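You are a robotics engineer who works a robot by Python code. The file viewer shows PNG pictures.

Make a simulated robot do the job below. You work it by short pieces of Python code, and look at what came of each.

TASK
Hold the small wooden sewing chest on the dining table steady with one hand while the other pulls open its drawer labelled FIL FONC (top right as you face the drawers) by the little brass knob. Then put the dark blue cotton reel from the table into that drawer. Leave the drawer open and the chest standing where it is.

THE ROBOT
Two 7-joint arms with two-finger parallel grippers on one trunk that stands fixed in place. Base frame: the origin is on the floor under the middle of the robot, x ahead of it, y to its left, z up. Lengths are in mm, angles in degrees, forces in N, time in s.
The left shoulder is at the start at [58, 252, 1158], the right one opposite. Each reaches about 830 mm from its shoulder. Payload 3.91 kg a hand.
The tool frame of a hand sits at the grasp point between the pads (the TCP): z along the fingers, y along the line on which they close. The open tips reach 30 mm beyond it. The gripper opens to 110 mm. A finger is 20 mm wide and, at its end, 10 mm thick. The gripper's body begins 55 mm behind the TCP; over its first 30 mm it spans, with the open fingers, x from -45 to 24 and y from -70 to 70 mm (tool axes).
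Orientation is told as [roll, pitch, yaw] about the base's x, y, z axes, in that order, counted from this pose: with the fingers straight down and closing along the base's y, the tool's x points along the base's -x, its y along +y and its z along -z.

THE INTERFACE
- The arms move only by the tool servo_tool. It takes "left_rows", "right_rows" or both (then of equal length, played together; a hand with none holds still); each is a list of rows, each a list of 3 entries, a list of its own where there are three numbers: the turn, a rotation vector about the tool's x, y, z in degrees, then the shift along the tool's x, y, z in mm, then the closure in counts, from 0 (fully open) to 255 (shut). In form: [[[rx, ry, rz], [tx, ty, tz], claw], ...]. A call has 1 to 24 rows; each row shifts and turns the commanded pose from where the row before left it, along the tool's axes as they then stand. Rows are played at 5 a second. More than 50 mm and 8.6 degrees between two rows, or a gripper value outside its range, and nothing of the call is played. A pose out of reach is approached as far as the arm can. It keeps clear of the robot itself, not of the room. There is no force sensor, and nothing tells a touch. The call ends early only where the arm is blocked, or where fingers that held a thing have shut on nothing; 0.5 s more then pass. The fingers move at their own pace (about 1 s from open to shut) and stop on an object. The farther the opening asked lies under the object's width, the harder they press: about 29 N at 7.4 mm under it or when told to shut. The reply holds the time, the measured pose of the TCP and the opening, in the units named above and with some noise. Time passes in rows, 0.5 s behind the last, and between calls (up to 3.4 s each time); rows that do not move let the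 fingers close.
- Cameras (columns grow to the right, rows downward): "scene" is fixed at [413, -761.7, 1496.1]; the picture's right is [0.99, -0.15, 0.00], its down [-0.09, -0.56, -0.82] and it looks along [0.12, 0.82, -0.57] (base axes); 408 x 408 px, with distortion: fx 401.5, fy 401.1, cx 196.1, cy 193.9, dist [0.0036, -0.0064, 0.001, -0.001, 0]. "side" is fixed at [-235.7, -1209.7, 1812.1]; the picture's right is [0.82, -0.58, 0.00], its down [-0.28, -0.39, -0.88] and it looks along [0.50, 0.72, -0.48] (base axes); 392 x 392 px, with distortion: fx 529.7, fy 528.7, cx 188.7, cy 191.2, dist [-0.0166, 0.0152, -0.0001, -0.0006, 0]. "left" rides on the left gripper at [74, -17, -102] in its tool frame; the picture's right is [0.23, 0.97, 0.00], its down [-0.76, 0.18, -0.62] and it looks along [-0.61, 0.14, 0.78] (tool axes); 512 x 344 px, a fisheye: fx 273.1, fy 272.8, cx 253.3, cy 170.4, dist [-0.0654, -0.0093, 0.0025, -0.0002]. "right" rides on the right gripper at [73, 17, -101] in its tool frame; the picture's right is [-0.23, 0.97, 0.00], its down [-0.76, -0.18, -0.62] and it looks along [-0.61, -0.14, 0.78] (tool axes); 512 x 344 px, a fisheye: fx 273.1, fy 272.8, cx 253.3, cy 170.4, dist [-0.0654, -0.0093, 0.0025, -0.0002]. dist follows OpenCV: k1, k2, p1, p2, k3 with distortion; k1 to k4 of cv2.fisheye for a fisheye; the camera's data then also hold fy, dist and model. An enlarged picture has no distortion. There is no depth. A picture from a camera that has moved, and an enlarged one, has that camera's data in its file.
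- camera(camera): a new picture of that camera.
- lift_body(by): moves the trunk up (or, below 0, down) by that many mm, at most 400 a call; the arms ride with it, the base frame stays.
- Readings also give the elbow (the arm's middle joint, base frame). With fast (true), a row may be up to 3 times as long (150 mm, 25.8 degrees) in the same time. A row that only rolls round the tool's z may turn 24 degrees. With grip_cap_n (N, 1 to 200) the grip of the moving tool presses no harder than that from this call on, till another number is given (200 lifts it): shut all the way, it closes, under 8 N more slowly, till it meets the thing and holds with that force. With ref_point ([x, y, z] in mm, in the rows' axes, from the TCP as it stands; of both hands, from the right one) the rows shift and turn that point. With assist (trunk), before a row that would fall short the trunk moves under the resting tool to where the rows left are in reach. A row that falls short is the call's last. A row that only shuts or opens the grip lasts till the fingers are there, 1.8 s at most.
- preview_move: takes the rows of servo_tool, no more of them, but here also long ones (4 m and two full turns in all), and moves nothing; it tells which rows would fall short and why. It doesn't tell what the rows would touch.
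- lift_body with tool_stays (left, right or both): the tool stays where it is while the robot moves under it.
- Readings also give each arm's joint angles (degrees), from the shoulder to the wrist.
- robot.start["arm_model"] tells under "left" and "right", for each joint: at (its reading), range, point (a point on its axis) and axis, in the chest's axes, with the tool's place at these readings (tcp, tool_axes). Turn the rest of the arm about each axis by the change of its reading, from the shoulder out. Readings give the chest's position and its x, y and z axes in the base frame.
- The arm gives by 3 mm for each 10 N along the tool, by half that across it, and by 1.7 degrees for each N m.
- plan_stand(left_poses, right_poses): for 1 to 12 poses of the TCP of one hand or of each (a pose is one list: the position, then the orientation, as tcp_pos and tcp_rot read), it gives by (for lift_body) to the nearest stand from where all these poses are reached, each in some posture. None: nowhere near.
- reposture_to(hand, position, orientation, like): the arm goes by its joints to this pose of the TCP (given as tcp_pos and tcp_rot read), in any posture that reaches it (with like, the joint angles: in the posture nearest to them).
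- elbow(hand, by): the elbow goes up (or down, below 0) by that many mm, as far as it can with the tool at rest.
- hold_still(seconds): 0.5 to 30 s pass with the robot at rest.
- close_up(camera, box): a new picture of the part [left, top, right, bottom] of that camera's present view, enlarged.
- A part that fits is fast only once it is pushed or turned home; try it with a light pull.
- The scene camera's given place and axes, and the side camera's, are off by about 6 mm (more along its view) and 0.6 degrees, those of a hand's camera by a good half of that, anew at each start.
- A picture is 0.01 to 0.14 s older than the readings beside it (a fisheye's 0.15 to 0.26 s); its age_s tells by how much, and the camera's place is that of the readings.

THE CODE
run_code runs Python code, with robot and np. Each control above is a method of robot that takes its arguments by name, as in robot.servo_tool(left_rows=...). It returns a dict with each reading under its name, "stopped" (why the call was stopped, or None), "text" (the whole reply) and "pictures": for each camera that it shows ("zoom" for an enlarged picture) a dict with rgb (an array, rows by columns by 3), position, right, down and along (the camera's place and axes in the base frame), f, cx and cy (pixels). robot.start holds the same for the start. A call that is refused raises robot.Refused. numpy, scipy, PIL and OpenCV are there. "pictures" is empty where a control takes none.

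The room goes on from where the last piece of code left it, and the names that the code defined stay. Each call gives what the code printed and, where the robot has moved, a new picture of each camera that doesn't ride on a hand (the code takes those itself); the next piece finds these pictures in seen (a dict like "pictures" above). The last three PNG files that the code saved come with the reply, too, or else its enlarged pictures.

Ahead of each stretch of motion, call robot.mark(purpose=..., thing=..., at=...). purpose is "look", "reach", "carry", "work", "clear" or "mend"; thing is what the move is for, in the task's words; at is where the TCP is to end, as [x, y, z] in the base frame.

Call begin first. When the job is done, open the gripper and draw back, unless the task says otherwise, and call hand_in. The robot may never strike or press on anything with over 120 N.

Request:
begin()

```text
The code runs in /workdir/runs/start0.
time: 0.0
left_tcp_pos: [471.7, 165.4, 1269.3]
left_tcp_rot: [0.0, 0.0, 0.1]
left_finger_gap: 109.8
left_joint angles: [145.3, 29.8, -81.5, 83.5, 116.0, -115.2, 61.6]
left_elbow: [319.3, 394.3, 1314.1]
right_tcp_pos: [319.8, -176.6, 1317.1]
right_tcp_rot: [-0.1, 0.0, 0.0]
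right_finger_gap: 109.6
right_joint angles: [159.2, 38.9, -78.6, 103.9, -42.6, 115.2, -100.2]
right_elbow: [254.2, -439.6, 1355.1]
trunk travel left (down, up): [-420.0, 95.0]
chest position: [39.8, -0.6, 1167.2]
chest axes: [[0.9085, 0.0, -0.4178], [0.0, 1.0, 0.0], [0.4178, 0.0, 0.9085]]
at 0 s; pictures: scene, side
```

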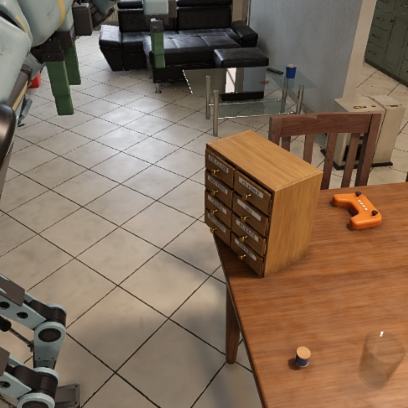

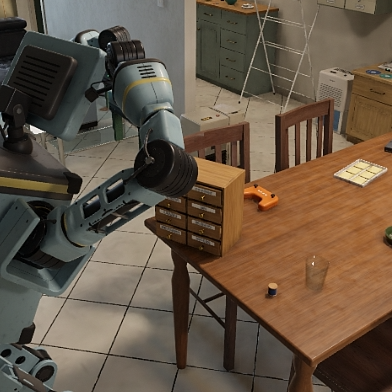

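```python
from PIL import Image
import cv2, json
print(robot.start.keys())
print(robot.start['arm_model'])
def save(p,name,s=1):
    im=Image.fromarray(p['rgb'])
    if s!=1: im=im.resize((int(im.width*s),int(im.height*s)),Image.LANCZOS)
    im.save(name)
r=robot.close_up(camera='scene',box=[185,120,345,280]); z1=r['pictures']['zoom']; print(r['text']); print({k:v for k,v in z1.items() if k!='rgb'}, z1['rgb'].shape)
save(z1,'z1.png')
r=robot.close_up(camera='side',box=[145,150,265,270]); z2=r['pictures']['zoom']; save(z2,'z2.png')
r=robot.close_up(camera='scene',box=[268,322,338,392]); z3=r['pictures']['zoom']; save(z3,'z3.png')
```

```text
dict_keys(['stopped', 'text', 'time', 'left_tcp_pos', 'left_tcp_rot', 'left_finger_gap', 'left_joint angles', 'left_elbow', 'right_tcp_pos', 'right_tcp_rot', 'right_finger_gap', 'right_joint angles', 'right_elbow', 'trunk travel left (down, up)', 'chest position', 'chest axes', 'pictures', 'arm_model'])
{'left': {'at': [145.31, 29.85, -81.5, 83.54, 115.97, -115.17, 61.63], 'range': [[-66.0, 170.0], [-23.0, 147.0], [-147.0, 147.0], [2.0, 144.0], [-164.0, 164.0], [-115.0, 115.0], [-172.0, 172.0]], 'point': [[20.0, 182.0, 0.0], [20.0, 252.0, 0.0], [69.3, 301.7, 71.2], [189.0, 391.9, 252.0], [224.2, 331.4, 327.3], [268.7, 165.0, 445.5], [291.7, 165.0, 395.5]], 'axis': [[0.0, -1.0, 0.0], [-0.8222, 0.0, 0.5691], [-0.4936, -0.4977, -0.7132], [0.8551, -0.1282, -0.5024], [-0.2132, 0.7963, -0.5661], [-0.7994, -0.4753, -0.3676], [-0.4177, 0.0, 0.9086]], 'slides': [False, False, False, False, False, False, False], 'tcp': [348.1, 165.0, 272.9], 'tool_axes': [[-0.9086, -0.0001, -0.4177], [-0.0001, 1.0, 0.0], [0.4177, 0.0, -0.9086]]}, 'right': {'at': [159.16, 38.93, -78.63, 103.85, -42.62, 115.16, -100.17], 'range': [[-66.0, 170.0], [-23.0, 147.0],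 [-147.0, 147.0], [2.0, 144.0], [-164.0, 164.0], [-115.0, 115.0], [-172.0, 172.0]], 'point': [[20.0, -182.0, 0.0], [20.0, -252.0, 0.0], [47.6, -314.7, 72.6], [113.1, -438.2, 261.3], [118.3, -363.5, 331.7], [111.5, -177.4, 426.3], [134.5, -177.4, 376.4]], 'axis': [[0.0, -1.0, 0.0], [0.9346, 0.0, -0.3557], [0.2767, -0.6284, 0.727], [-0.9603, -0.1534, 0.233], [-0.0324, 0.8909, 0.453], [-0.8942, 0.1767, -0.4113], [0.4179, -0.0001, -0.9085]], 'slides': [False, False, False, False, False, False, False], 'tcp': [190.9, -177.4, 253.7], 'tool_axes': [[-0.9085, 0.0001, -0.4179], [0.0001, 1.0, 0.0], [0.4179, -0.0001, -0.9085]]}}
2.55 times; it has an f, cx and cy of its own
{'position': array([ 413. , -761.7, 1496.1]), 'right': array([ 0.9885, -0.151 ,  0.    ]), 'down': array([-0.0854, -0.5592, -0.8246]), 'along': array([ 0.1245,  0.8151, -0.5657]), 'f': 1022.6, 'cx': 28.2, 'cy': 188.5, 'age_s': 0.102} (408, 408, 3)
at 0 s; pictures: z1.png, z2.png, z3.png
```

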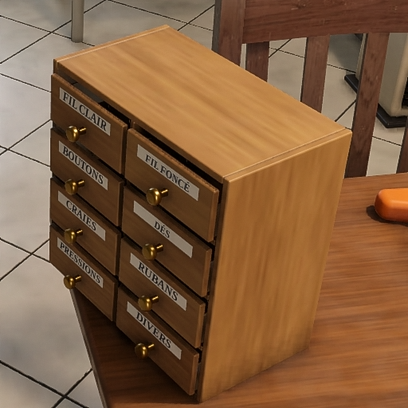

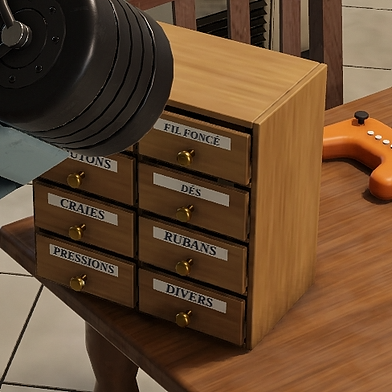

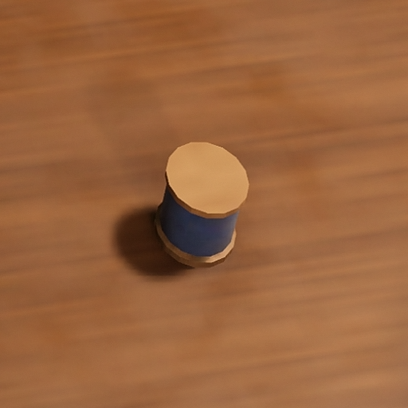

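```python
rl=robot.camera(camera='left')['pictures']['left']; rr=robot.camera(camera='right')['pictures']['right']
save(rl,'l.png',2); save(rr,'r.png',2)
print({k:v for k,v in rl.items() if k!='rgb'}); print({k:v for k,v in rr.items() if k!='rgb'})
r=robot.close_up(camera='side',box=[250,250,330,330]); z4=r['pictures']['zoom']; save(z4,'z4.png',2)
```

```text
{'position': array([ 397.8,  147.2, 1371.2]), 'right': array([-2.264e-01,  9.740e-01, -5.000e-04]), 'down': array([0.762 , 0.1774, 0.6228]), 'along': array([ 0.6067,  0.1407, -0.7824]), 'f': 273.1, 'cx': 253.3, 'cy': 170.4, 'fy': 272.8, 'dist': array([-0.0654, -0.0093,  0.0025, -0.0002]), 'model': 'fisheye', 'age_s': 0.186}
{'position': array([ 246.8, -161.1, 1418. ]), 'right': array([ 2.273e-01,  9.738e-01, -1.000e-04]), 'down': array([ 0.7614, -0.1777,  0.6235]), 'along': array([ 0.6071, -0.1418, -0.7818]), 'f': 273.1, 'cx': 253.3, 'cy': 170.4, 'fy': 272.8, 'dist': array([-0.0654, -0.0093,  0.0025, -0.0002]), 'model': 'fisheye', 'age_s': 0.184}
at 0 s; pictures: l.png, r.png, z4.png
```

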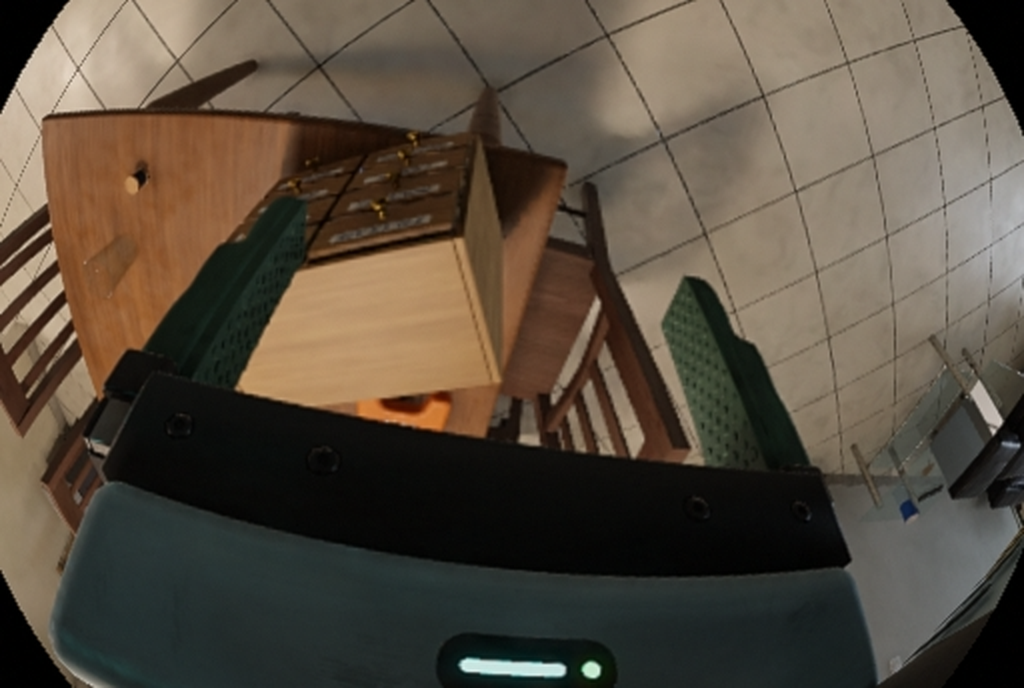

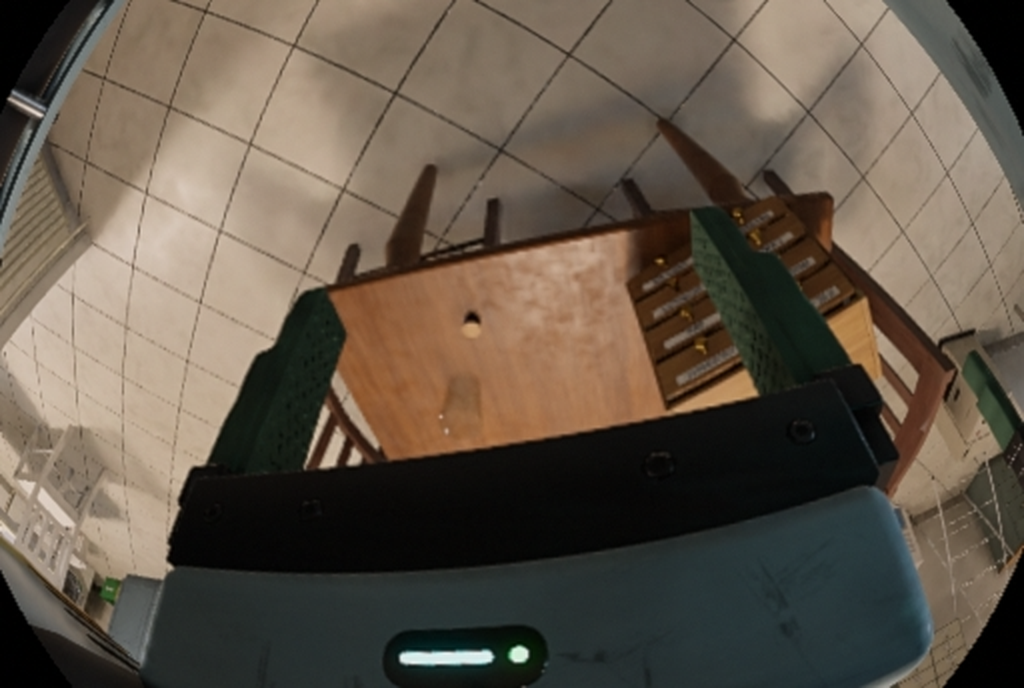

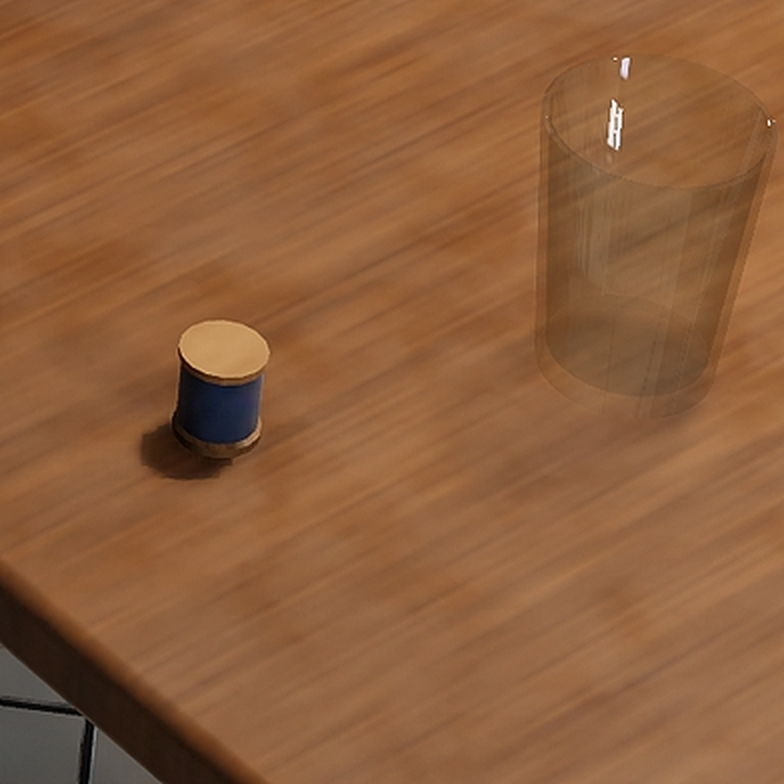

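```python
def zoom(cam,box):
    return robot.close_up(camera=cam,box=box)['pictures']['zoom']
zl=zoom('left',[110,50,280,220]); zr=zoom('right',[300,80,450,230])
save(z1,'z1.png',2.5); save(zl,'zl.png',2.5); save(zr,'zr.png',2.5)
for z in (zl,zr): print({k:v for k,v in z.items() if k!='rgb'}, z['rgb'].shape)
```

```text
{'position': array([ 397.8,  147.2, 1371.2]), 'right': array([-2.264e-01,  9.740e-01, -5.000e-04]), 'down': array([0.762 , 0.1774, 0.6228]), 'along': array([ 0.6067,  0.1407, -0.7824]), 'f': 668.8, 'cx': 440.4, 'cy': 371.3, 'age_s': 0.186} (512, 512, 3)
{'position': array([ 246.8, -161.1, 1418. ]), 'right': array([ 2.273e-01,  9.738e-01, -1.000e-04]), 'down': array([ 0.7614, -0.1777,  0.6235]), 'along': array([ 0.6071, -0.1418, -0.7818]), 'f': 618.4, 'cx': -107.3, 'cy': 308.1, 'age_s': 0.184} (512, 512, 3)
at 0 s; pictures: z1.png, zl.png, zr.png
```

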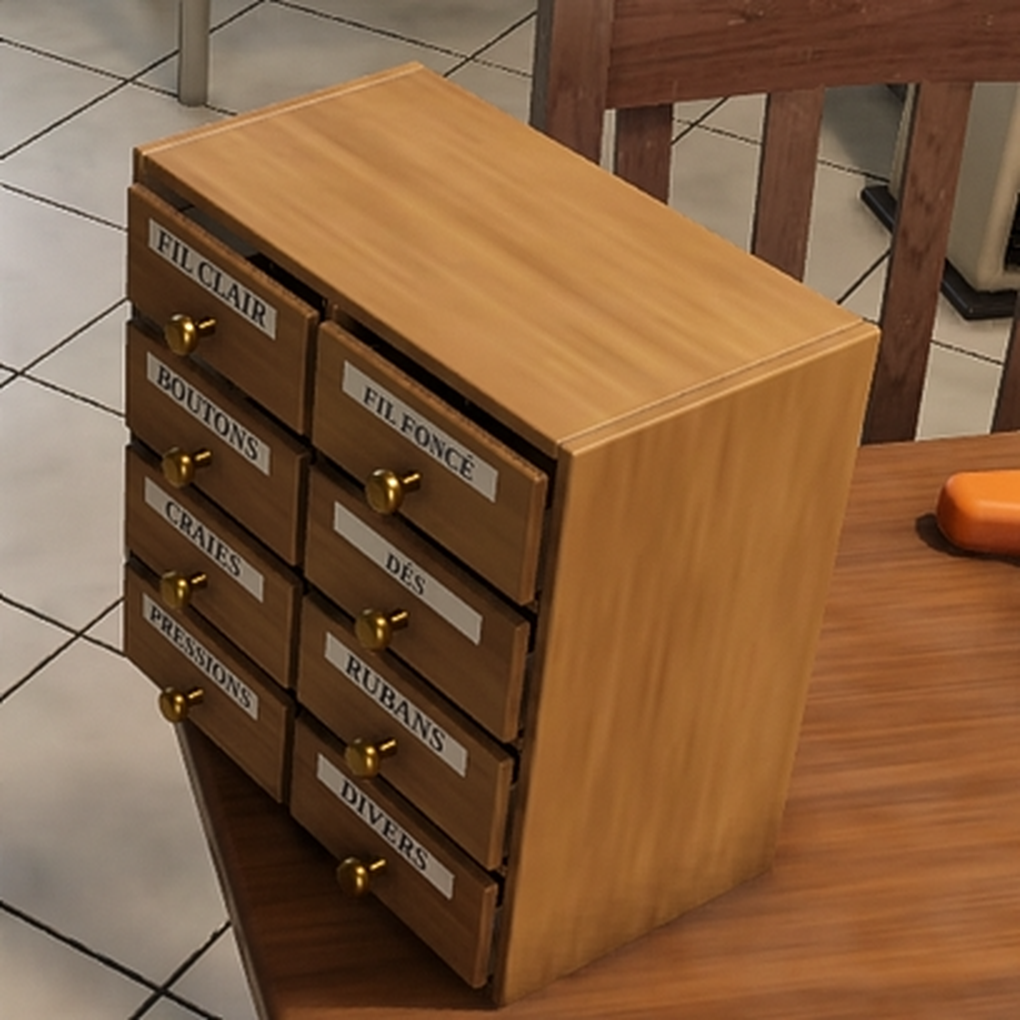

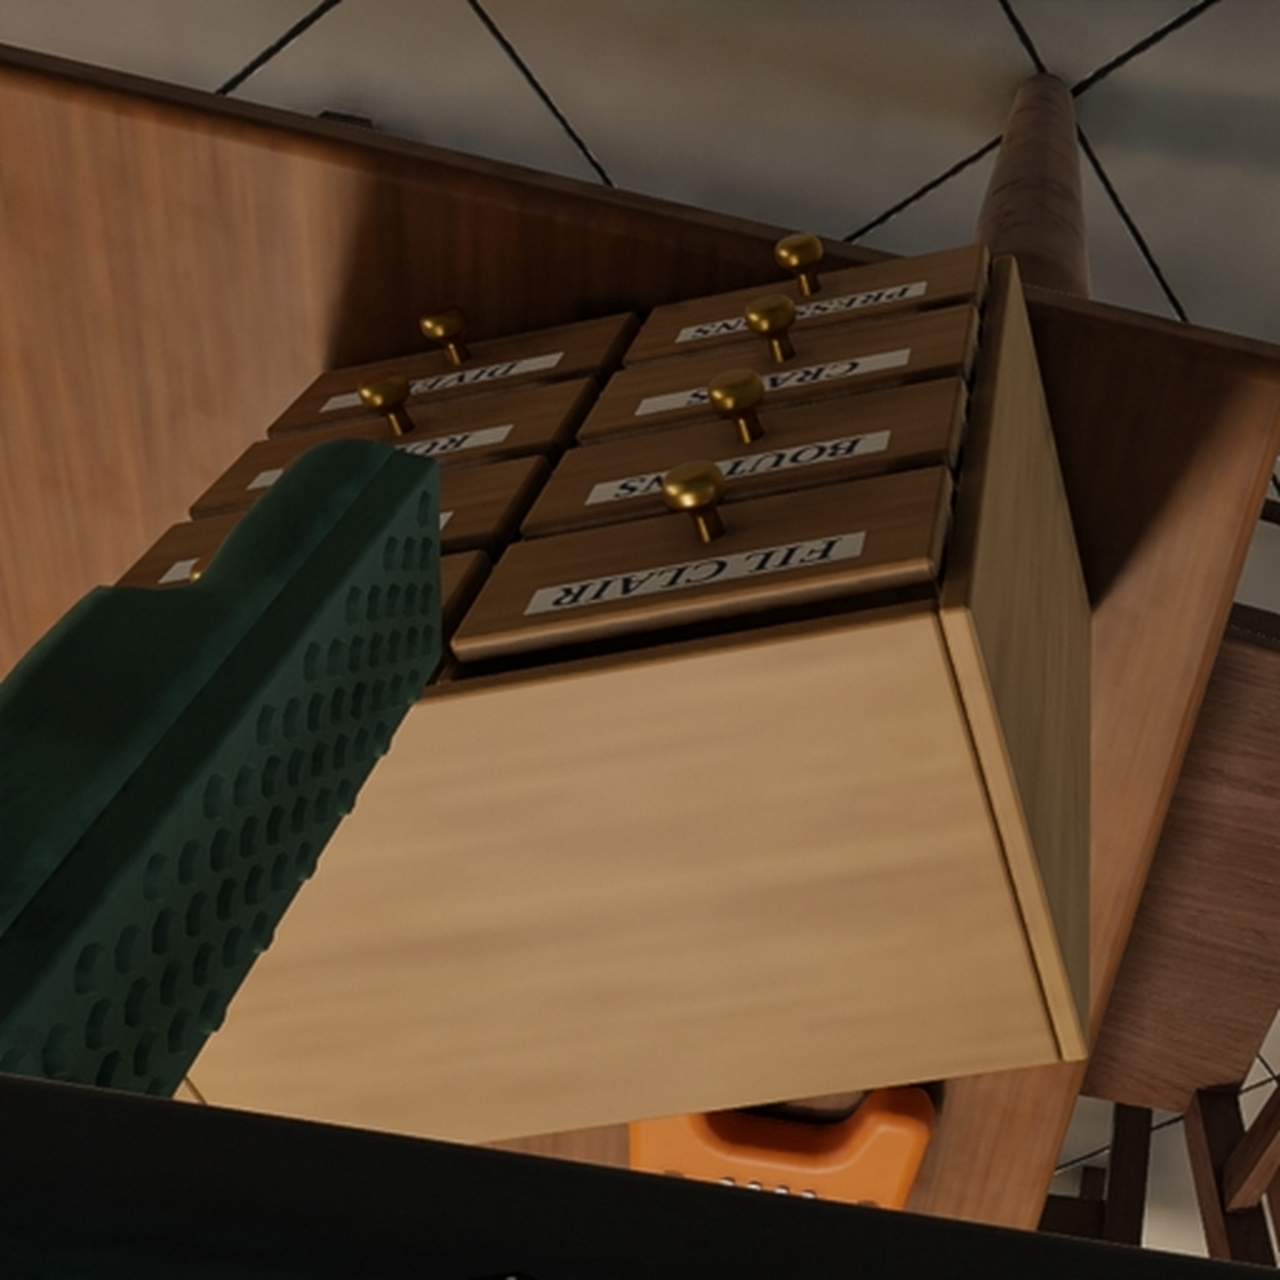

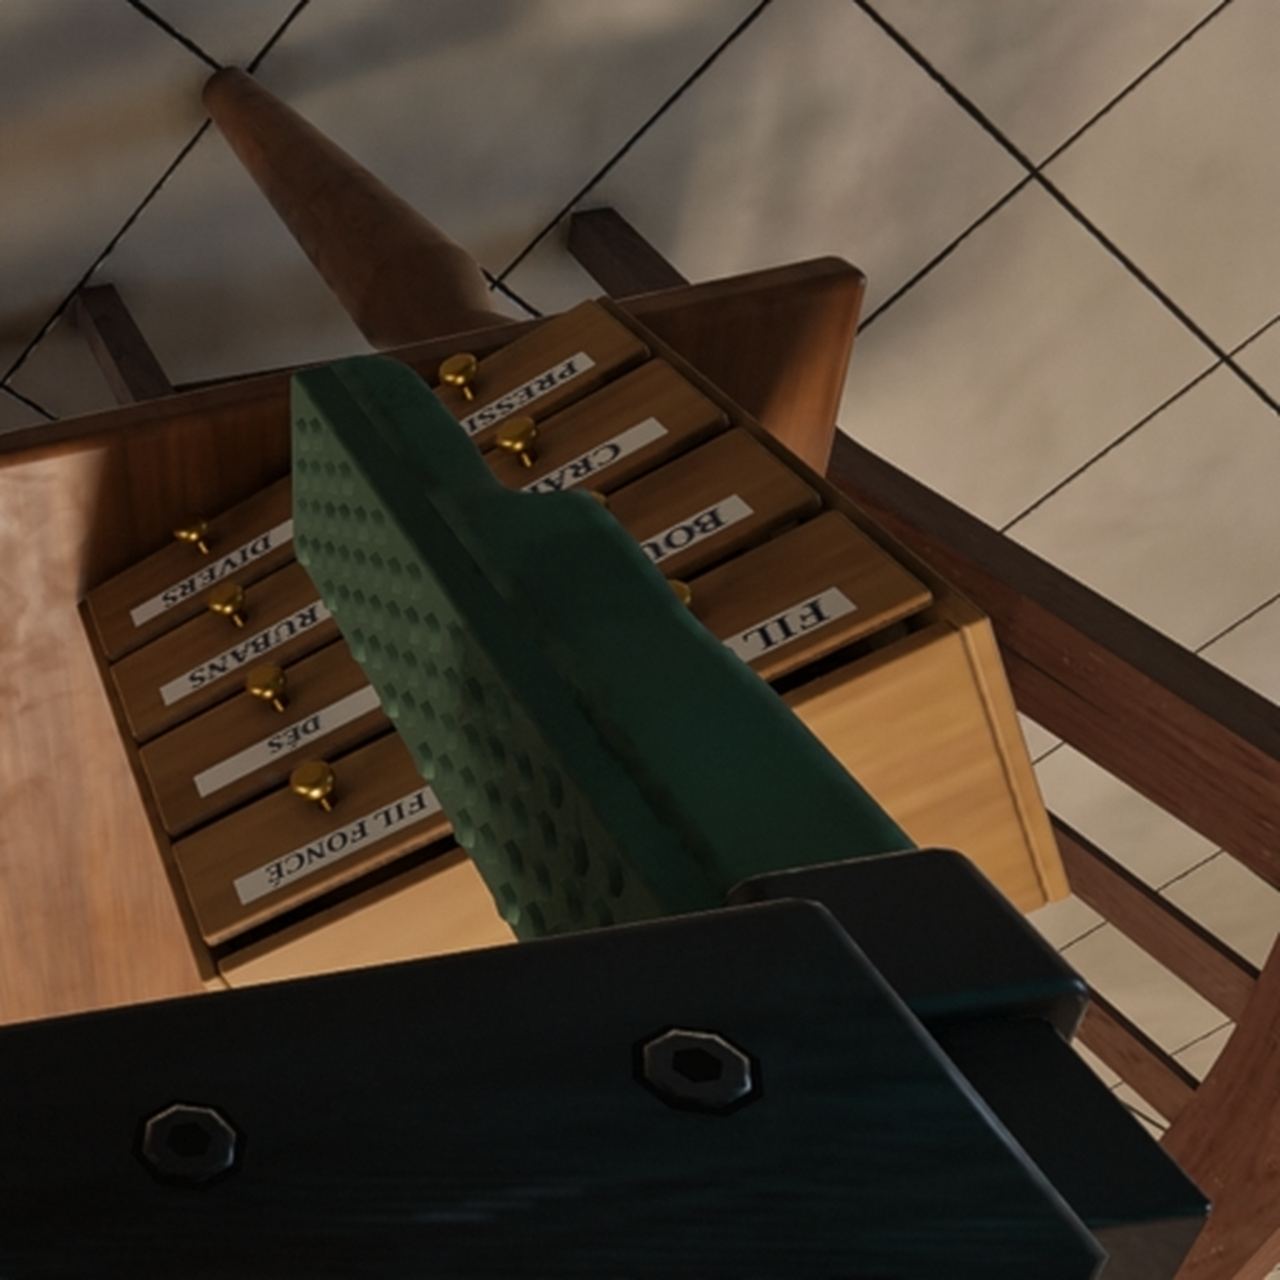

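```python
def ray(p,u,v,s=1):
    u=(u+0.5)/s-0.5; v=(v+0.5)/s-0.5
    if p.get('model')=='fisheye':
        K=np.array([[p['f'],0,p['cx']],[0,p['fy'],p['cy']],[0,0,1.]])
        x,y=cv2.fisheye.undistortPoints(np.array([[[u,v]]],float),K,np.array(p['dist'],float))[0,0]
    elif 'dist' in p:
        K=np.array([[p['f'],0,p['cx']],[0,p.get('fy',p['f']),p['cy']],[0,0,1.]])
        x,y=cv2.undistortPoints(np.array([[[u,v]]],float),K,np.array(p['dist'],float))[0,0]
    else:
        x=(u-p['cx'])/p['f']; y=(v-p['cy'])/p['f']
    d=np.array(p['along'])+x*np.array(p['right'])+y*np.array(p['down'])
    return np.array(p['position'],float), d/np.linalg.norm(d)
def tri(rays):
    A=np.zeros((3,3)); b=np.zeros(3)
    for o,d in rays:
        M=np.eye(3)-np.outer(d,d); A+=M; b+=M@o
    X=np.linalg.solve(A,b)
    return X,[round(float(np.linalg.norm(np.cross(X-o,d))),1) for o,d in rays]
def onz(r,z):
    o,d=r; return o+d*(z-o[2])/d[2]
def proj(p,X,s=1):
    q=np.array(X,float)-p['position']; x=q@p['right']/(q@p['along']); y=q@p['down']/(q@p['along'])
    if p.get('model')=='fisheye':
        K=np.array([[p['f'],0,p['cx']],[0,p['fy'],p['cy']],[0,0,1.]])
        u,v=cv2.fisheye.distortPoints(np.array([[[x,y]]],float),K,np.array(p['dist'],float))[0,0]
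    else: u=p['cx']+p['f']*x; v=p['cy']+p['f']*y
    return np.array([(u+0.5)*s-0.5,(v+0.5)*s-0.5])
np.set_printoptions(precision=1,suppress=True)
S=2.5
obs={
'TFL':[(z1,134,149,S),(zl,968,607,S),(zr,990,617,S)],
'TBL':[(z1,417,61,S),(zl,1089,1059,S),(zr,1070,895,S)],
'TFR':[(z1,571,453,S),(z2,260,124,1),(zr,203,983,S)],
'TBR':[(z1,881,327,S),(z2,327,65,1)],
'BFR':[(z1,501,1006,S),(z2,250,349,1),(zr,79,603,S)],
'BBR':[(z1,773,868,S),(z2,313,281,1)],
'kFONCE':[(z1,384,491,S),(z2,184,158,1),(zr,313,780,S)],
'kDES':[(z1,373,629,S),(z2,183,214,1),(zr,266,682,S)],
'kRUB':[(z1,363,757,S),(z2,182,268,1),(zr,227,600,S),(zl,384,393,S)],
'kDIV':[(z1,353,876,S),(z2,182,320,1),(zr,192,533,S),(zl,443,325,S)],
'kCLAIR':[(z1,181,334,S),(zl,694,486,S)],
'kBOU':[(z1,178,467,S),(zl,736,391,S),(z2,74,181,1)],
'kCRA':[(z1,175,589,S),(zl,770,315,S),(z2,75,232,1),(zr,517,435,S)],
'kPRE':[(z1,174,704,S),(zl,799,252,S),(z2,76,284,1),(zr,459,371,S)],
'reeltop':[(z3,207,178,1),(z4,224,349,2),(rr,471,329,2),(rl,133,184,2)],
}
P={}
for k,o in obs.items():
    X,e=tri([ray(*a) for a in o]); P[k]=X; print(k,X,e)
for a,b in [('TFL','TFR'),('TBL','TBR'),('TFL','TBL'),('TFR','TBR'),('kCLAIR','kFONCE'),('kPRE','kDIV'),('kCRA','kRUB')]:
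    d=P[b]-P[a]; print(a,b,d,np.linalg.norm(d),np.degrees(np.arctan2(d[1],d[0])))
```

```text
TFL [ 583.2  156.6 1017.5] [4.5, 2.5, 3.2]
TBL [ 716.3  215.4 1018.9] [3.2, 2.6, 3.1]
TFR [ 687.4  -89.2 1023. ] [4.7, 3.4, 2.3]
TBR [ 804.4  -54.2 1038.4] [1.5, 1.5]
BFR [688.6 -88.4 760.5] [3.6, 0.8, 3.1]
BBR [813.6 -41.5 770.3] [0.8, 0.8]
kFONCE [639.1 -36.5 977. ] [4.3, 2.1, 2.3]
kDES [639.3 -36.6 913.9] [3.8, 1.1, 2.7]
kRUB [642.3 -33.  847.2] [4.4, 0.7, 3.6, 1.9]
kDIV [642.8 -33.8 784.7] [4.8, 0.4, 5.5, 2.0]
kCLAIR [589.1  86.3 970.6] [3.0, 3.0]
kBOU [589.4  85.7 908.9] [3.9, 1.8, 2.2]
kCRA [589.8  84.  847.7] [4.3, 2.3, 2.0, 3.7]
kPRE [590.4  84.1 783.6] [3.4, 2.0, 1.3, 4.3]
reeltop [ 699.9 -320.3  785.4] [3.5, 2.8, 3.3, 2.9]
TFL TFR [ 104.2 -245.8    5.5] 267.0746105190269 -67.02417825962067
TBL TBR [  88.1 -269.6   19.5] 284.3388295377772 -71.89974266230124
TFL TBL [133.1  58.8   1.4] 145.49606980754757 23.834188891681926
TFR TBR [117.   35.   15.4] 123.07109167046993 16.65384294211371
kCLAIR kFONCE [  50.1 -122.9    6.4] 132.82331961012204 -67.83018804788733
kPRE kDIV [  52.4 -117.9    1.1] 129.03296803156374 -66.02607539553154
kCRA kRUB [  52.6 -117.    -0.6] 128.25680130396813 -65.80892969676839
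at 0 s; pictures: none, as the robot has not moved
```

```python
from scipy.optimize import least_squares
from scipy.spatial.transform import Rotation as Rot
camof={id(z1):'scene',id(z3):'scene',id(z2):'side',id(z4):'side',id(zl):'left',id(rl):'left',id(zr):'right',id(rr):'right'}
R0=np.diag([-1.,1,-1])
def Rrpy(rpy): return Rot.from_euler('xyz',rpy,degrees=True).as_matrix()@R0
def rpyR(R): return Rot.from_matrix(R@R0.T).as_euler('xyz',degrees=True)
def corr(p,c):
    # c: translation (3) and rotation (3) in camera's axes
    M=np.stack([p['right'],p['down'],p['along']],1)
    M2=M@Rot.from_rotvec(np.radians(c[3:])).as_matrix()
    q={k:v for k,v in p.items()}
    q['position']=np.array(p['position'])+M@c[:3]; q['right'],q['down'],q['along']=M2[:,0],M2[:,1],M2[:,2]
    return q
def model(m):
    x0,y0,yaw,W,D,zt,zb,ky,kd,kz,dz,rx,ry,rz=m
    a=np.radians(yaw); n=np.array([np.cos(a),np.sin(a),0]); l=np.array([-np.sin(a),np.cos(a),0]); o=np.array([x0,y0,0]); Z=np.array([0,0,1.])
    f=lambda d,y,z:o+n*d+l*y+Z*z
    M={'TFL':f(0,W/2,zt),'TFR':f(0,-W/2,zt),'TBL':f(D,W/2,zt),'TBR':f(D,-W/2,zt),'BFR':f(0,-W/2,zb),'BBR':f(D,-W/2,zb),'BFL':f(0,W/2,zb),'reeltop':np.array([rx,ry,rz])}
    for i,(a_,b_) in enumerate([('kCLAIR','kFONCE'),('kBOU','kDES'),('kCRA','kRUB'),('kPRE','kDIV')]):
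        M[a_]=f(-kd,ky,kz-i*dz); M[b_]=f(-kd,-ky,kz-i*dz)
    return M
obs['BFL']=[(zl,1016,256,S),(zr,607,296,S)]
cams=['scene','side','left','right']
sig={'scene':(4,0.4),'side':(4,0.4),'left':(2.2,0.25),'right':(2.2,0.25)}
def res(x):
    M=model(x[:14]); C={c:x[14+6*i:20+6*i] for i,c in enumerate(cams)}
    out=[]
    for k,o in obs.items():
        for p,u,v,s in o:
            e=(proj(corr(p,C[camof[id(p)]]),M[k],s)-[u,v])/s
            out+=list(e/(0.8 if p.get('model')!='fisheye' else 0.6))
    for c in cams: out+=list(C[c][:3]/(sig[c][0]*np.array([1,1,1.5])))+list(C[c][3:]/sig[c][1])
    return np.array(out)
x0=np.r_[[635,34,23,267,140,1020,755,64,25,975,64,700,-320,785],np.zeros(24)]
sol=least_squares(res,x0,loss='soft_l1')
np.set_printoptions(precision=2,suppress=True)
print(sol.x[:14]); print(sol.x[14:].reshape(4,6)); print(np.abs(sol.fun).max(), sol.fun.std())
print(np.sqrt(np.diag(np.linalg.inv(sol.jac.T@sol.jac)))[:14])
M=model(sol.x[:14]); CC={c:sol.x[14+6*i:20+6*i] for i,c in enumerate(cams)}
for k,v in M.items(): print(k,v)
za=zoom('scene',[225,170,285,230]); save(za,'za.png',2.5)
zb=zoom('side',[180,170,240,230]); save(zb,'zb.png',2.5)
zc=zoom('left',[160,80,220,140]); save(zc,'zc.png',2)
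```

```text
[ 640.55   37.65   23.88  267.25  147.89 1016.66  752.35   64.74   22.67
  969.67   63.5   704.19 -319.73  781.47]
[[ 9.34 -0.64 -4.93  0.06 -0.17  0.21]
 [-1.89  2.67  7.99 -0.01  0.1  -0.  ]
 [ 0.69 -0.26  1.01 -0.16  0.06  0.04]
 [-0.87  0.2  -3.45  0.27  0.15  0.14]]
2.89763364773421 0.6393834487940971
[3.12 2.12 0.18 1.67 1.13 3.49 5.04 0.42 0.55 3.63 0.5  3.55 2.89 4.82]
TFL [ 586.45  159.83 1016.66]
TFR [ 694.66  -84.53 1016.66]
TBL [ 721.67  219.71 1016.66]
TBR [ 829.88  -24.65 1016.66]
BFR [694.66 -84.53 752.35]
BBR [829.88 -24.65 752.35]
BFL [586.45 159.83 752.35]
reeltop [ 704.19 -319.73  781.47]
kCLAIR [593.61  87.67 969.67]
kFONCE [646.03 -30.72 969.67]
kBOU [593.61  87.67 906.17]
kDES [646.03 -30.72 906.17]
kCRA [593.61  87.67 842.66]
kRUB [646.03 -30.72 842.66]
kPRE [593.61  87.67 779.16]
kDIV [646.03 -30.72 779.16]
at 0 s; pictures: za.png, zb.png, zc.png
```

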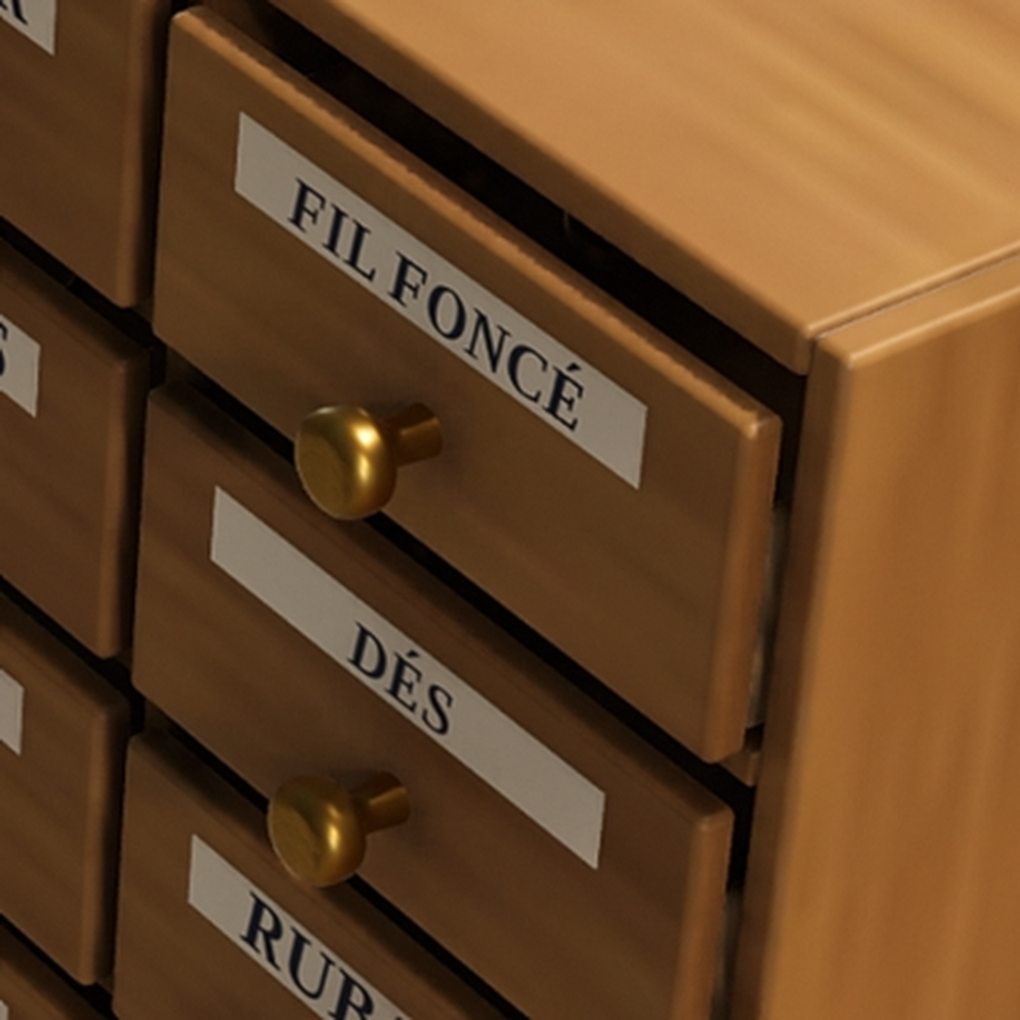

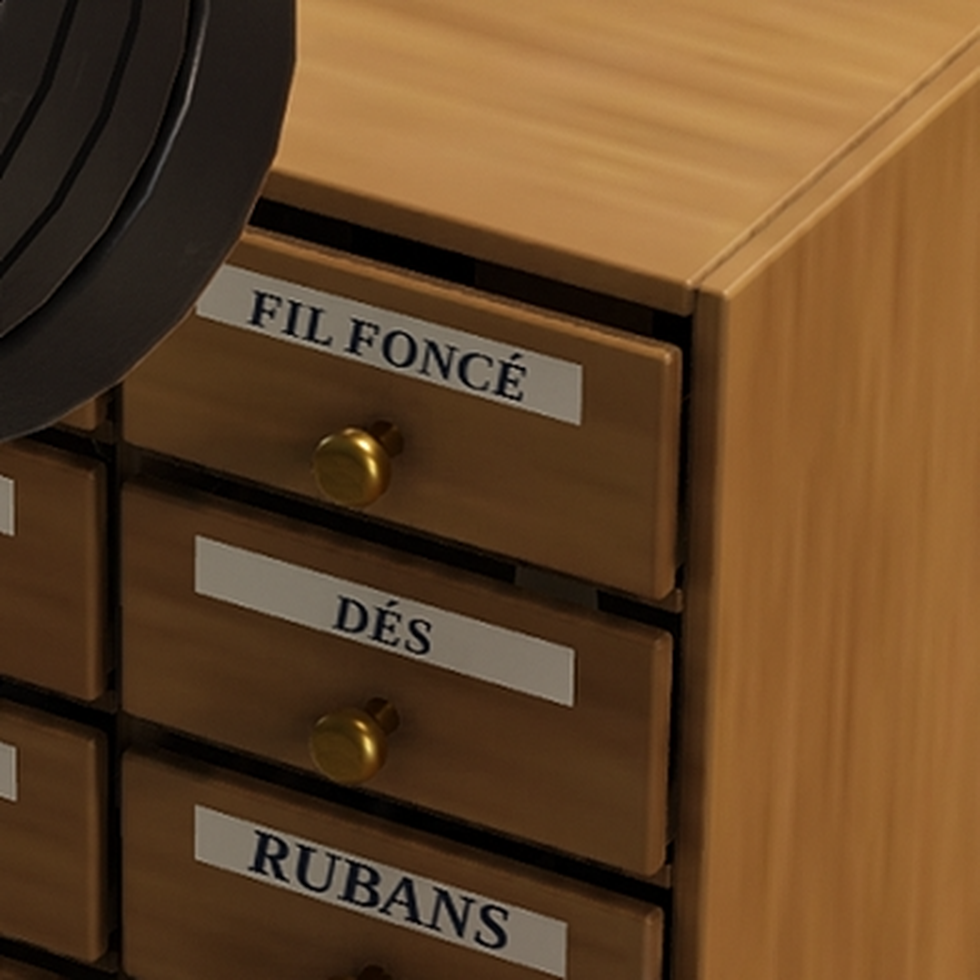

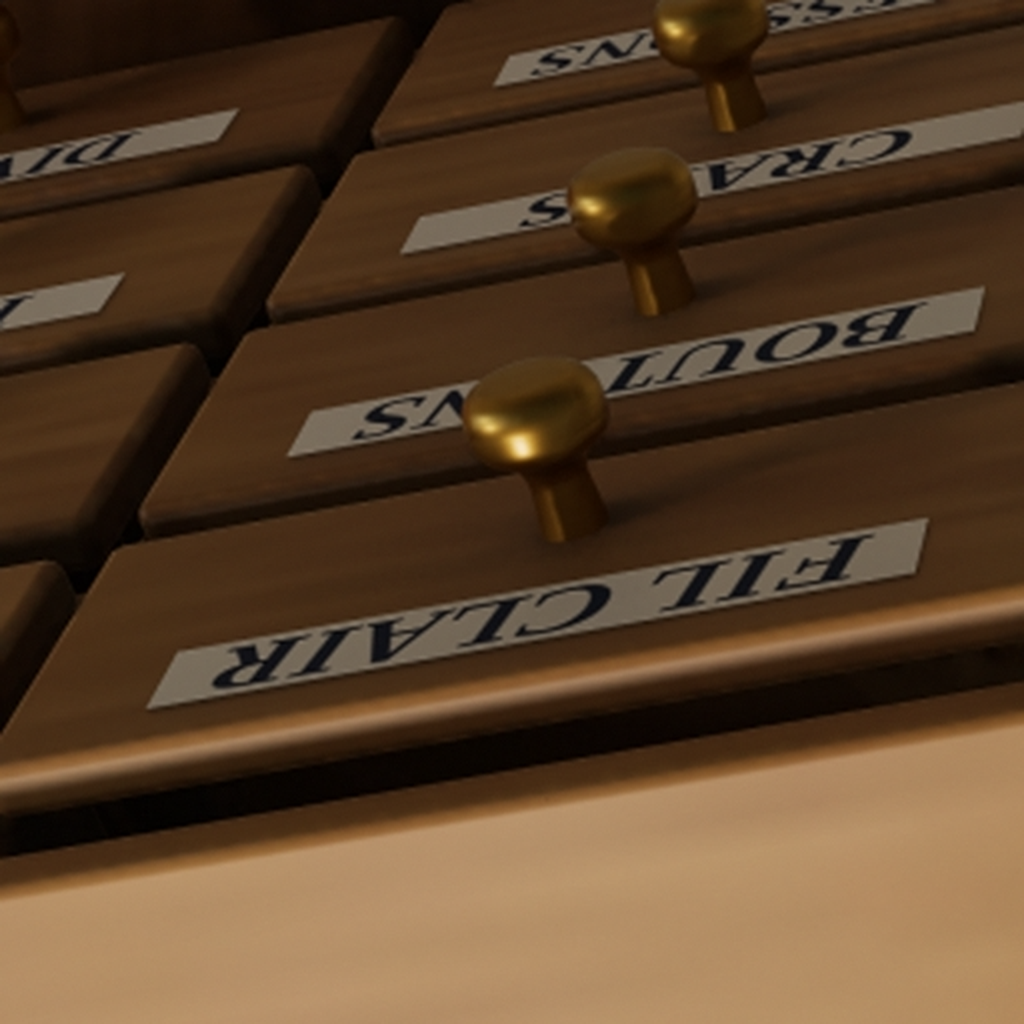

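```python
def cz(p): return corr(p,CC[camof[id(p)]])
camof[id(za)]='scene'; camof[id(zb)]='side'; camof[id(zc)]='left'
a=np.radians(sol.x[2]); n=np.array([np.cos(a),np.sin(a),0]); l=np.array([-np.sin(a),np.cos(a),0]); O=np.array([sol.x[0],sol.x[1],0]); Z=np.array([0,0,1.])
def C(d,y,z): return O+n*d+l*y+Z*z
def toC(X): return np.array([(X-O)@n,(X-O)@l,X[2]])
for nm,o in {'lab TR':[(za,648,407,S),(zb,582,366,S)],'lab BR':[(za,639,489,S),(zb,580,425,S)],'front TR':[(za,752,424,S),(zb,668,352,S)],'front BR':[(za,712,763,S),(zb,662,598,S)],'front BL':[(za,154,335,S),(zb,122,443,S)],'knob':[(za,346,462,S),(zb,352,467,S)],'knob face':[(za,328,468,S),(zb,346,474,S)],'stem base':[(za,420,431,S),(zb,386,438,S)],'TFR':[(za,853,358,S),(zb,725,296,S)]}.items():
    X,e=tri([ray(cz(p),u,v,s) for p,u,v,s in o]); print(nm,toC(X),e)
print('knob dia',112/2.5/za['f']*((M['kFONCE']-za['position'])@za['along']), 146/2/zc['f']*((M['kCLAIR']-zc['position'])@zc['along']))
zt=M['reeltop'][2]
print('reel', onz(ray(cz(z4),178,347,2),zt),onz(ray(cz(z4),270,352,2),zt), np.linalg.norm(onz(ray(cz(z4),178,347,2),zt)-onz(ray(cz(z4),270,352,2),zt)))
for h in (25,28,30,32,35): print(h,proj(cz(z4),M['reeltop']-Z*h,2),proj(cz(z3),M['reeltop']-Z*h,1))
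g=onz(ray(cz(z4),625,365,2),750); print('glass',g,[ (h,proj(cz(z4),g+Z*h,2)) for h in (80,90,100)])
for pitchL in (0,-20,-35,-50):
    print('L',pitchL,robot.plan_stand(left_poses=[[*C(85,55,1045),0,pitchL,0]])['text'])
for pitch in (-90,-75,-60,-45):
    print('Rknob',pitch,robot.plan_stand(right_poses=[[*C(-40,-65,970),0,pitch,23.9],[*C(-190,-65,970),0,pitch,23.9]])['text'])
for pitch in (0,-15,-30,-45):
    print('Rreel',pitch,robot.plan_stand(right_poses=[[700,-320,787,0,pitch,0]])['text'], robot.plan_stand(right_poses=[[*C(-55,-65,990),0,pitch,23.9],[*C(-55,-65,1060),0,pitch,23.9]])['text'])
```

```text
lab TR [  -9.15 -108.23  998.15] [0.5, 0.5]
lab BR [  -9.12 -108.17  985.05] [0.5, 0.5]
front TR [  -8.03 -126.17 1005.61] [0.6, 0.6]
front BR [  -8.85 -127.09  951.84] [0.5, 0.5]
front BL [ -7.98  -4.04 950.32] [0.3, 0.3]
knob [-23.   -65.58 969.88] [0.6, 0.6]
knob face [-26.63 -66.23 970.45] [0.4, 0.4]
stem base [-10.76 -66.25 970.72] [0.5, 0.5]
TFR [   1.77 -132.83 1015.51] [0.3, 0.3]
knob dia 15.17339933597399 16.227197556745732
reel [ 693.57 -310.49  781.47] [ 715.23 -328.73  781.47] 28.326779397572793
25 [217.48 412.51] [196.47 221.03]
28 [216.74 420.02] [195.24 226.09]
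30 [216.24 425.01] [194.43 229.45]
32 [215.75 430.  ] [193.61 232.8 ]
35 [215.02 437.48] [192.39 237.81]
glass [ 832.34 -371.8   750.  ] [(80, array([654.57, 162.  ])), (90, array([658.38, 136.  ])), (100, array([662.21, 109.84]))]
L 0 by: None
L -20 by: 0.0
L -35 by: 0.0
L -50 by: 0.0
Rknob -90 by: 0.0
Rknob -75 by: 0.0
Rknob -60 by: 0.0
Rknob -45 by: 0.0
Rreel 0 by: -300.0 by: 0.0
Rreel -15 by: -300.0 by: 0.0
Rreel -30 by: -200.0 by: 0.0
Rreel -45 by: -100.0 by: 0.0
at 0 s; pictures: scene, side
```

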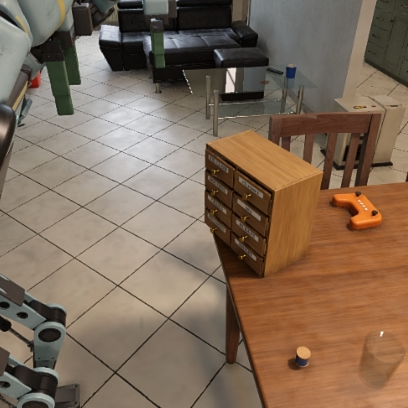

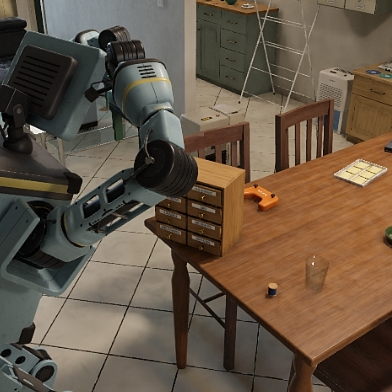

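```python
AM=robot.start['arm_model']
def fk(h,q,chest=None):
    m=AM[h]; R=np.eye(3); t=np.zeros(3); pts=[]
    for i in range(7):
        ax=np.array(m['axis'][i]); ax=ax/np.linalg.norm(ax); p=np.array(m['point'][i])
        pts.append(R@p+t)
        Ri=Rot.from_rotvec(ax*np.radians(q[i]-m['at'][i])).as_matrix()
        t=t+R@(p-Ri@p); R=R@Ri
    tcp=R@np.array(m['tcp'])+t; T=R@np.array(m['tool_axes']).T
    if chest is not None:
        cp,cR=chest; return cp+cR@tcp,cR@T,[cp+cR@p for p in pts]
    return tcp,T,pts
def chest_of(r): return np.array(r['chest position']),np.array(r['chest axes']).T
st=robot.start
for h in ('left','right'):
    t,T,pts=fk(h,st[h+'_joint angles'],chest_of(st)); print(t,rpyR(T)); print(np.array(pts))
for pl in (-20,-35):
  for pr in (-15,-25,-35,-45):
    for pk in (-75,):
        r=robot.plan_stand(left_poses=[[*C(85,55,1045),0,pl,0]]*5,right_poses=[[*C(-40,-65,970),0,pk,23.9],[*C(-190,-65,970),0,pk,23.9],[700,-320,787,0,pr,0],[*C(-60,-65,985),0,pr,23.9],[*C(-60,-65,1060),0,pr,23.9]])
        print(pl,pr,pk,r['text'])
```

```text
[ 470.02  164.15 1269.66] [ 0.02  0.06 -0.05]
[[  57.97  181.4  1158.84]
 [  57.97  251.4  1158.84]
 [ 132.55  301.02 1202.94]
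 [ 316.92  391.04 1317.19]
 [ 380.37  330.52 1370.88]
 [ 470.17  164.1  1459.64]
 [ 470.13  164.12 1404.6 ]]
[ 318.8  -177.93 1318.02] [-0.08 -0.05  0.1 ]
[[  57.97 -182.6  1158.84]
 [  57.97 -252.6  1158.84]
 [ 113.36 -315.26 1213.33]
 [ 251.64 -438.66 1357.55]
 [ 285.62 -363.87 1419.32]
 [ 318.64 -177.66 1508.  ]
 [ 318.73 -177.74 1453.06]]
-20 -15 -75 by: -100.0
-20 -25 -75 by: -100.0
-20 -35 -75 by: -100.0
-20 -45 -75 by: -100.0
-35 -15 -75 by: -100.0
-35 -25 -75 by: -100.0
-35 -35 -75 by: -100.0
-35 -45 -75 by: -100.0
at 0 s; pictures: scene, side
```

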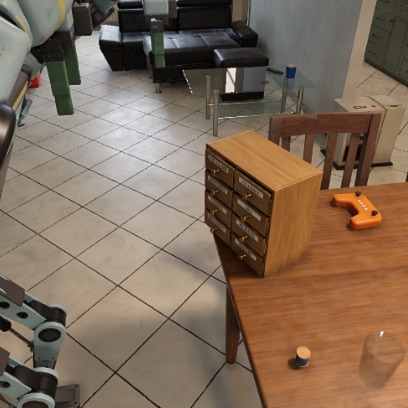

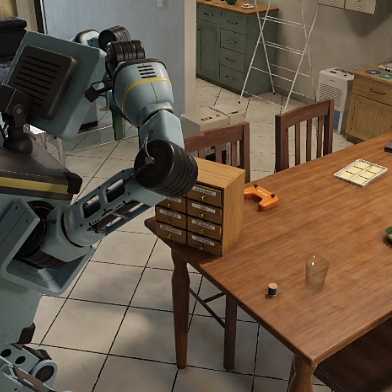

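```python
from scipy.spatial.transform import Slerp
def rows_from(poses,start,claws):
    p,R=start; rows=[]
    if np.isscalar(claws): claws=[claws]*len(poses)
    for (p2,R2),c in zip(poses,claws):
        rv=np.degrees(Rot.from_matrix(R.T@R2).as_rotvec()); t=R.T@(np.array(p2)-p)
        rows.append([[float(x) for x in rv],[float(x) for x in t],int(round(c))]); p,R=np.array(p2,float),R2
    return rows
def pose_of(r,h): return np.array(r[h+'_tcp_pos'],float),Rrpy(r[h+'_tcp_rot'])
YAW=sol.x[2]
sR=pose_of(st,'right'); sL=pose_of(st,'left')
for pk in (-90,-75,-60):
  for pr in (-20,-35):
    ps=[(C(-110,-65,985),Rrpy([0,pk,YAW])),(C(-40,-65,975),Rrpy([0,pk,YAW])),(C(-150,-65,975),Rrpy([0,pk,YAW])),(C(-190,-65,980),Rrpy([0,pk,YAW])),
    (np.array([660,-320,880.]),Rrpy([0,pr,0])),(np.array([697,-320,785.]),Rrpy([0,pr,0])),(np.array([620,-280,1000.]),Rrpy([0,pr,10])),(C(-60,-65,1070),Rrpy([0,pr,YAW])),(C(-60,-65,985),Rrpy([0,pr,YAW]))]
    r=robot.preview_move(right_rows=rows_from(ps,sR,0)); print(pk,pr,r['text'])
print(r.keys())
for pl in (-10,-20,-30,-45):
  for yw in (0,-15,YAW):
    ps=[(C(85,55,1100),Rrpy([0,pl,yw])),(C(85,55,1035),Rrpy([0,pl,yw]))]
    r=robot.preview_move(left_rows=rows_from(ps,sL,0)); print(pl,yw,r['text'])
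```

```text
-90 -20 right hand would fall short: row 1, 2, 3, 4, 5 (row 1: joint 5 at its end (1 is at the shoulder); short by 99.0 mm and 22.0 degrees; another posture of the arm reaches the last pose; with assist the robot looks for a place from which the rows are in reach)
-90 -35 right hand would fall short: row 1, 2, 3, 4, 5 (row 1: joint 5 at its end (1 is at the shoulder); short by 99.0 mm and 22.0 degrees; another posture of the arm reaches the last pose; with assist the robot looks for a place from which the rows are in reach)
-75 -20 right hand would fall short: row 1, 2, 3, 4, 5 (row 1: joint 5 at its end (1 is at the shoulder); short by 51.0 mm and 10.0 degrees; another posture of the arm reaches the last pose; with assist the robot looks for a place from which the rows are in reach)
-75 -35 right hand would fall short: row 1, 2, 3, 4, 5 (row 1: joint 5 at its end (1 is at the shoulder); short by 51.0 mm and 10.0 degrees; another posture of the arm reaches the last pose; with assist the robot looks for a place from which the rows are in reach)
-60 -20 every row is in reach
-60 -35 every row is in reach
dict_keys(['stopped', 'text', 'every row is in reach', 'pictures'])
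-10 0 every row is in reach
-10 -15 every row is in reach
-10 23.884793504626664 every row is in reach
-20 0 every row is in reach
-20 -15 every row is in reach
-20 23.884793504626664 every row is in reach
-30 0 every row is in reach
-30 -15 every row is in reach
-30 23.884793504626664 every row is in reach
-45 0 every row is in reach
-45 -15 every row is in reach
-45 23.884793504626664 every row is in reach
at 0 s; pictures: scene, side
```

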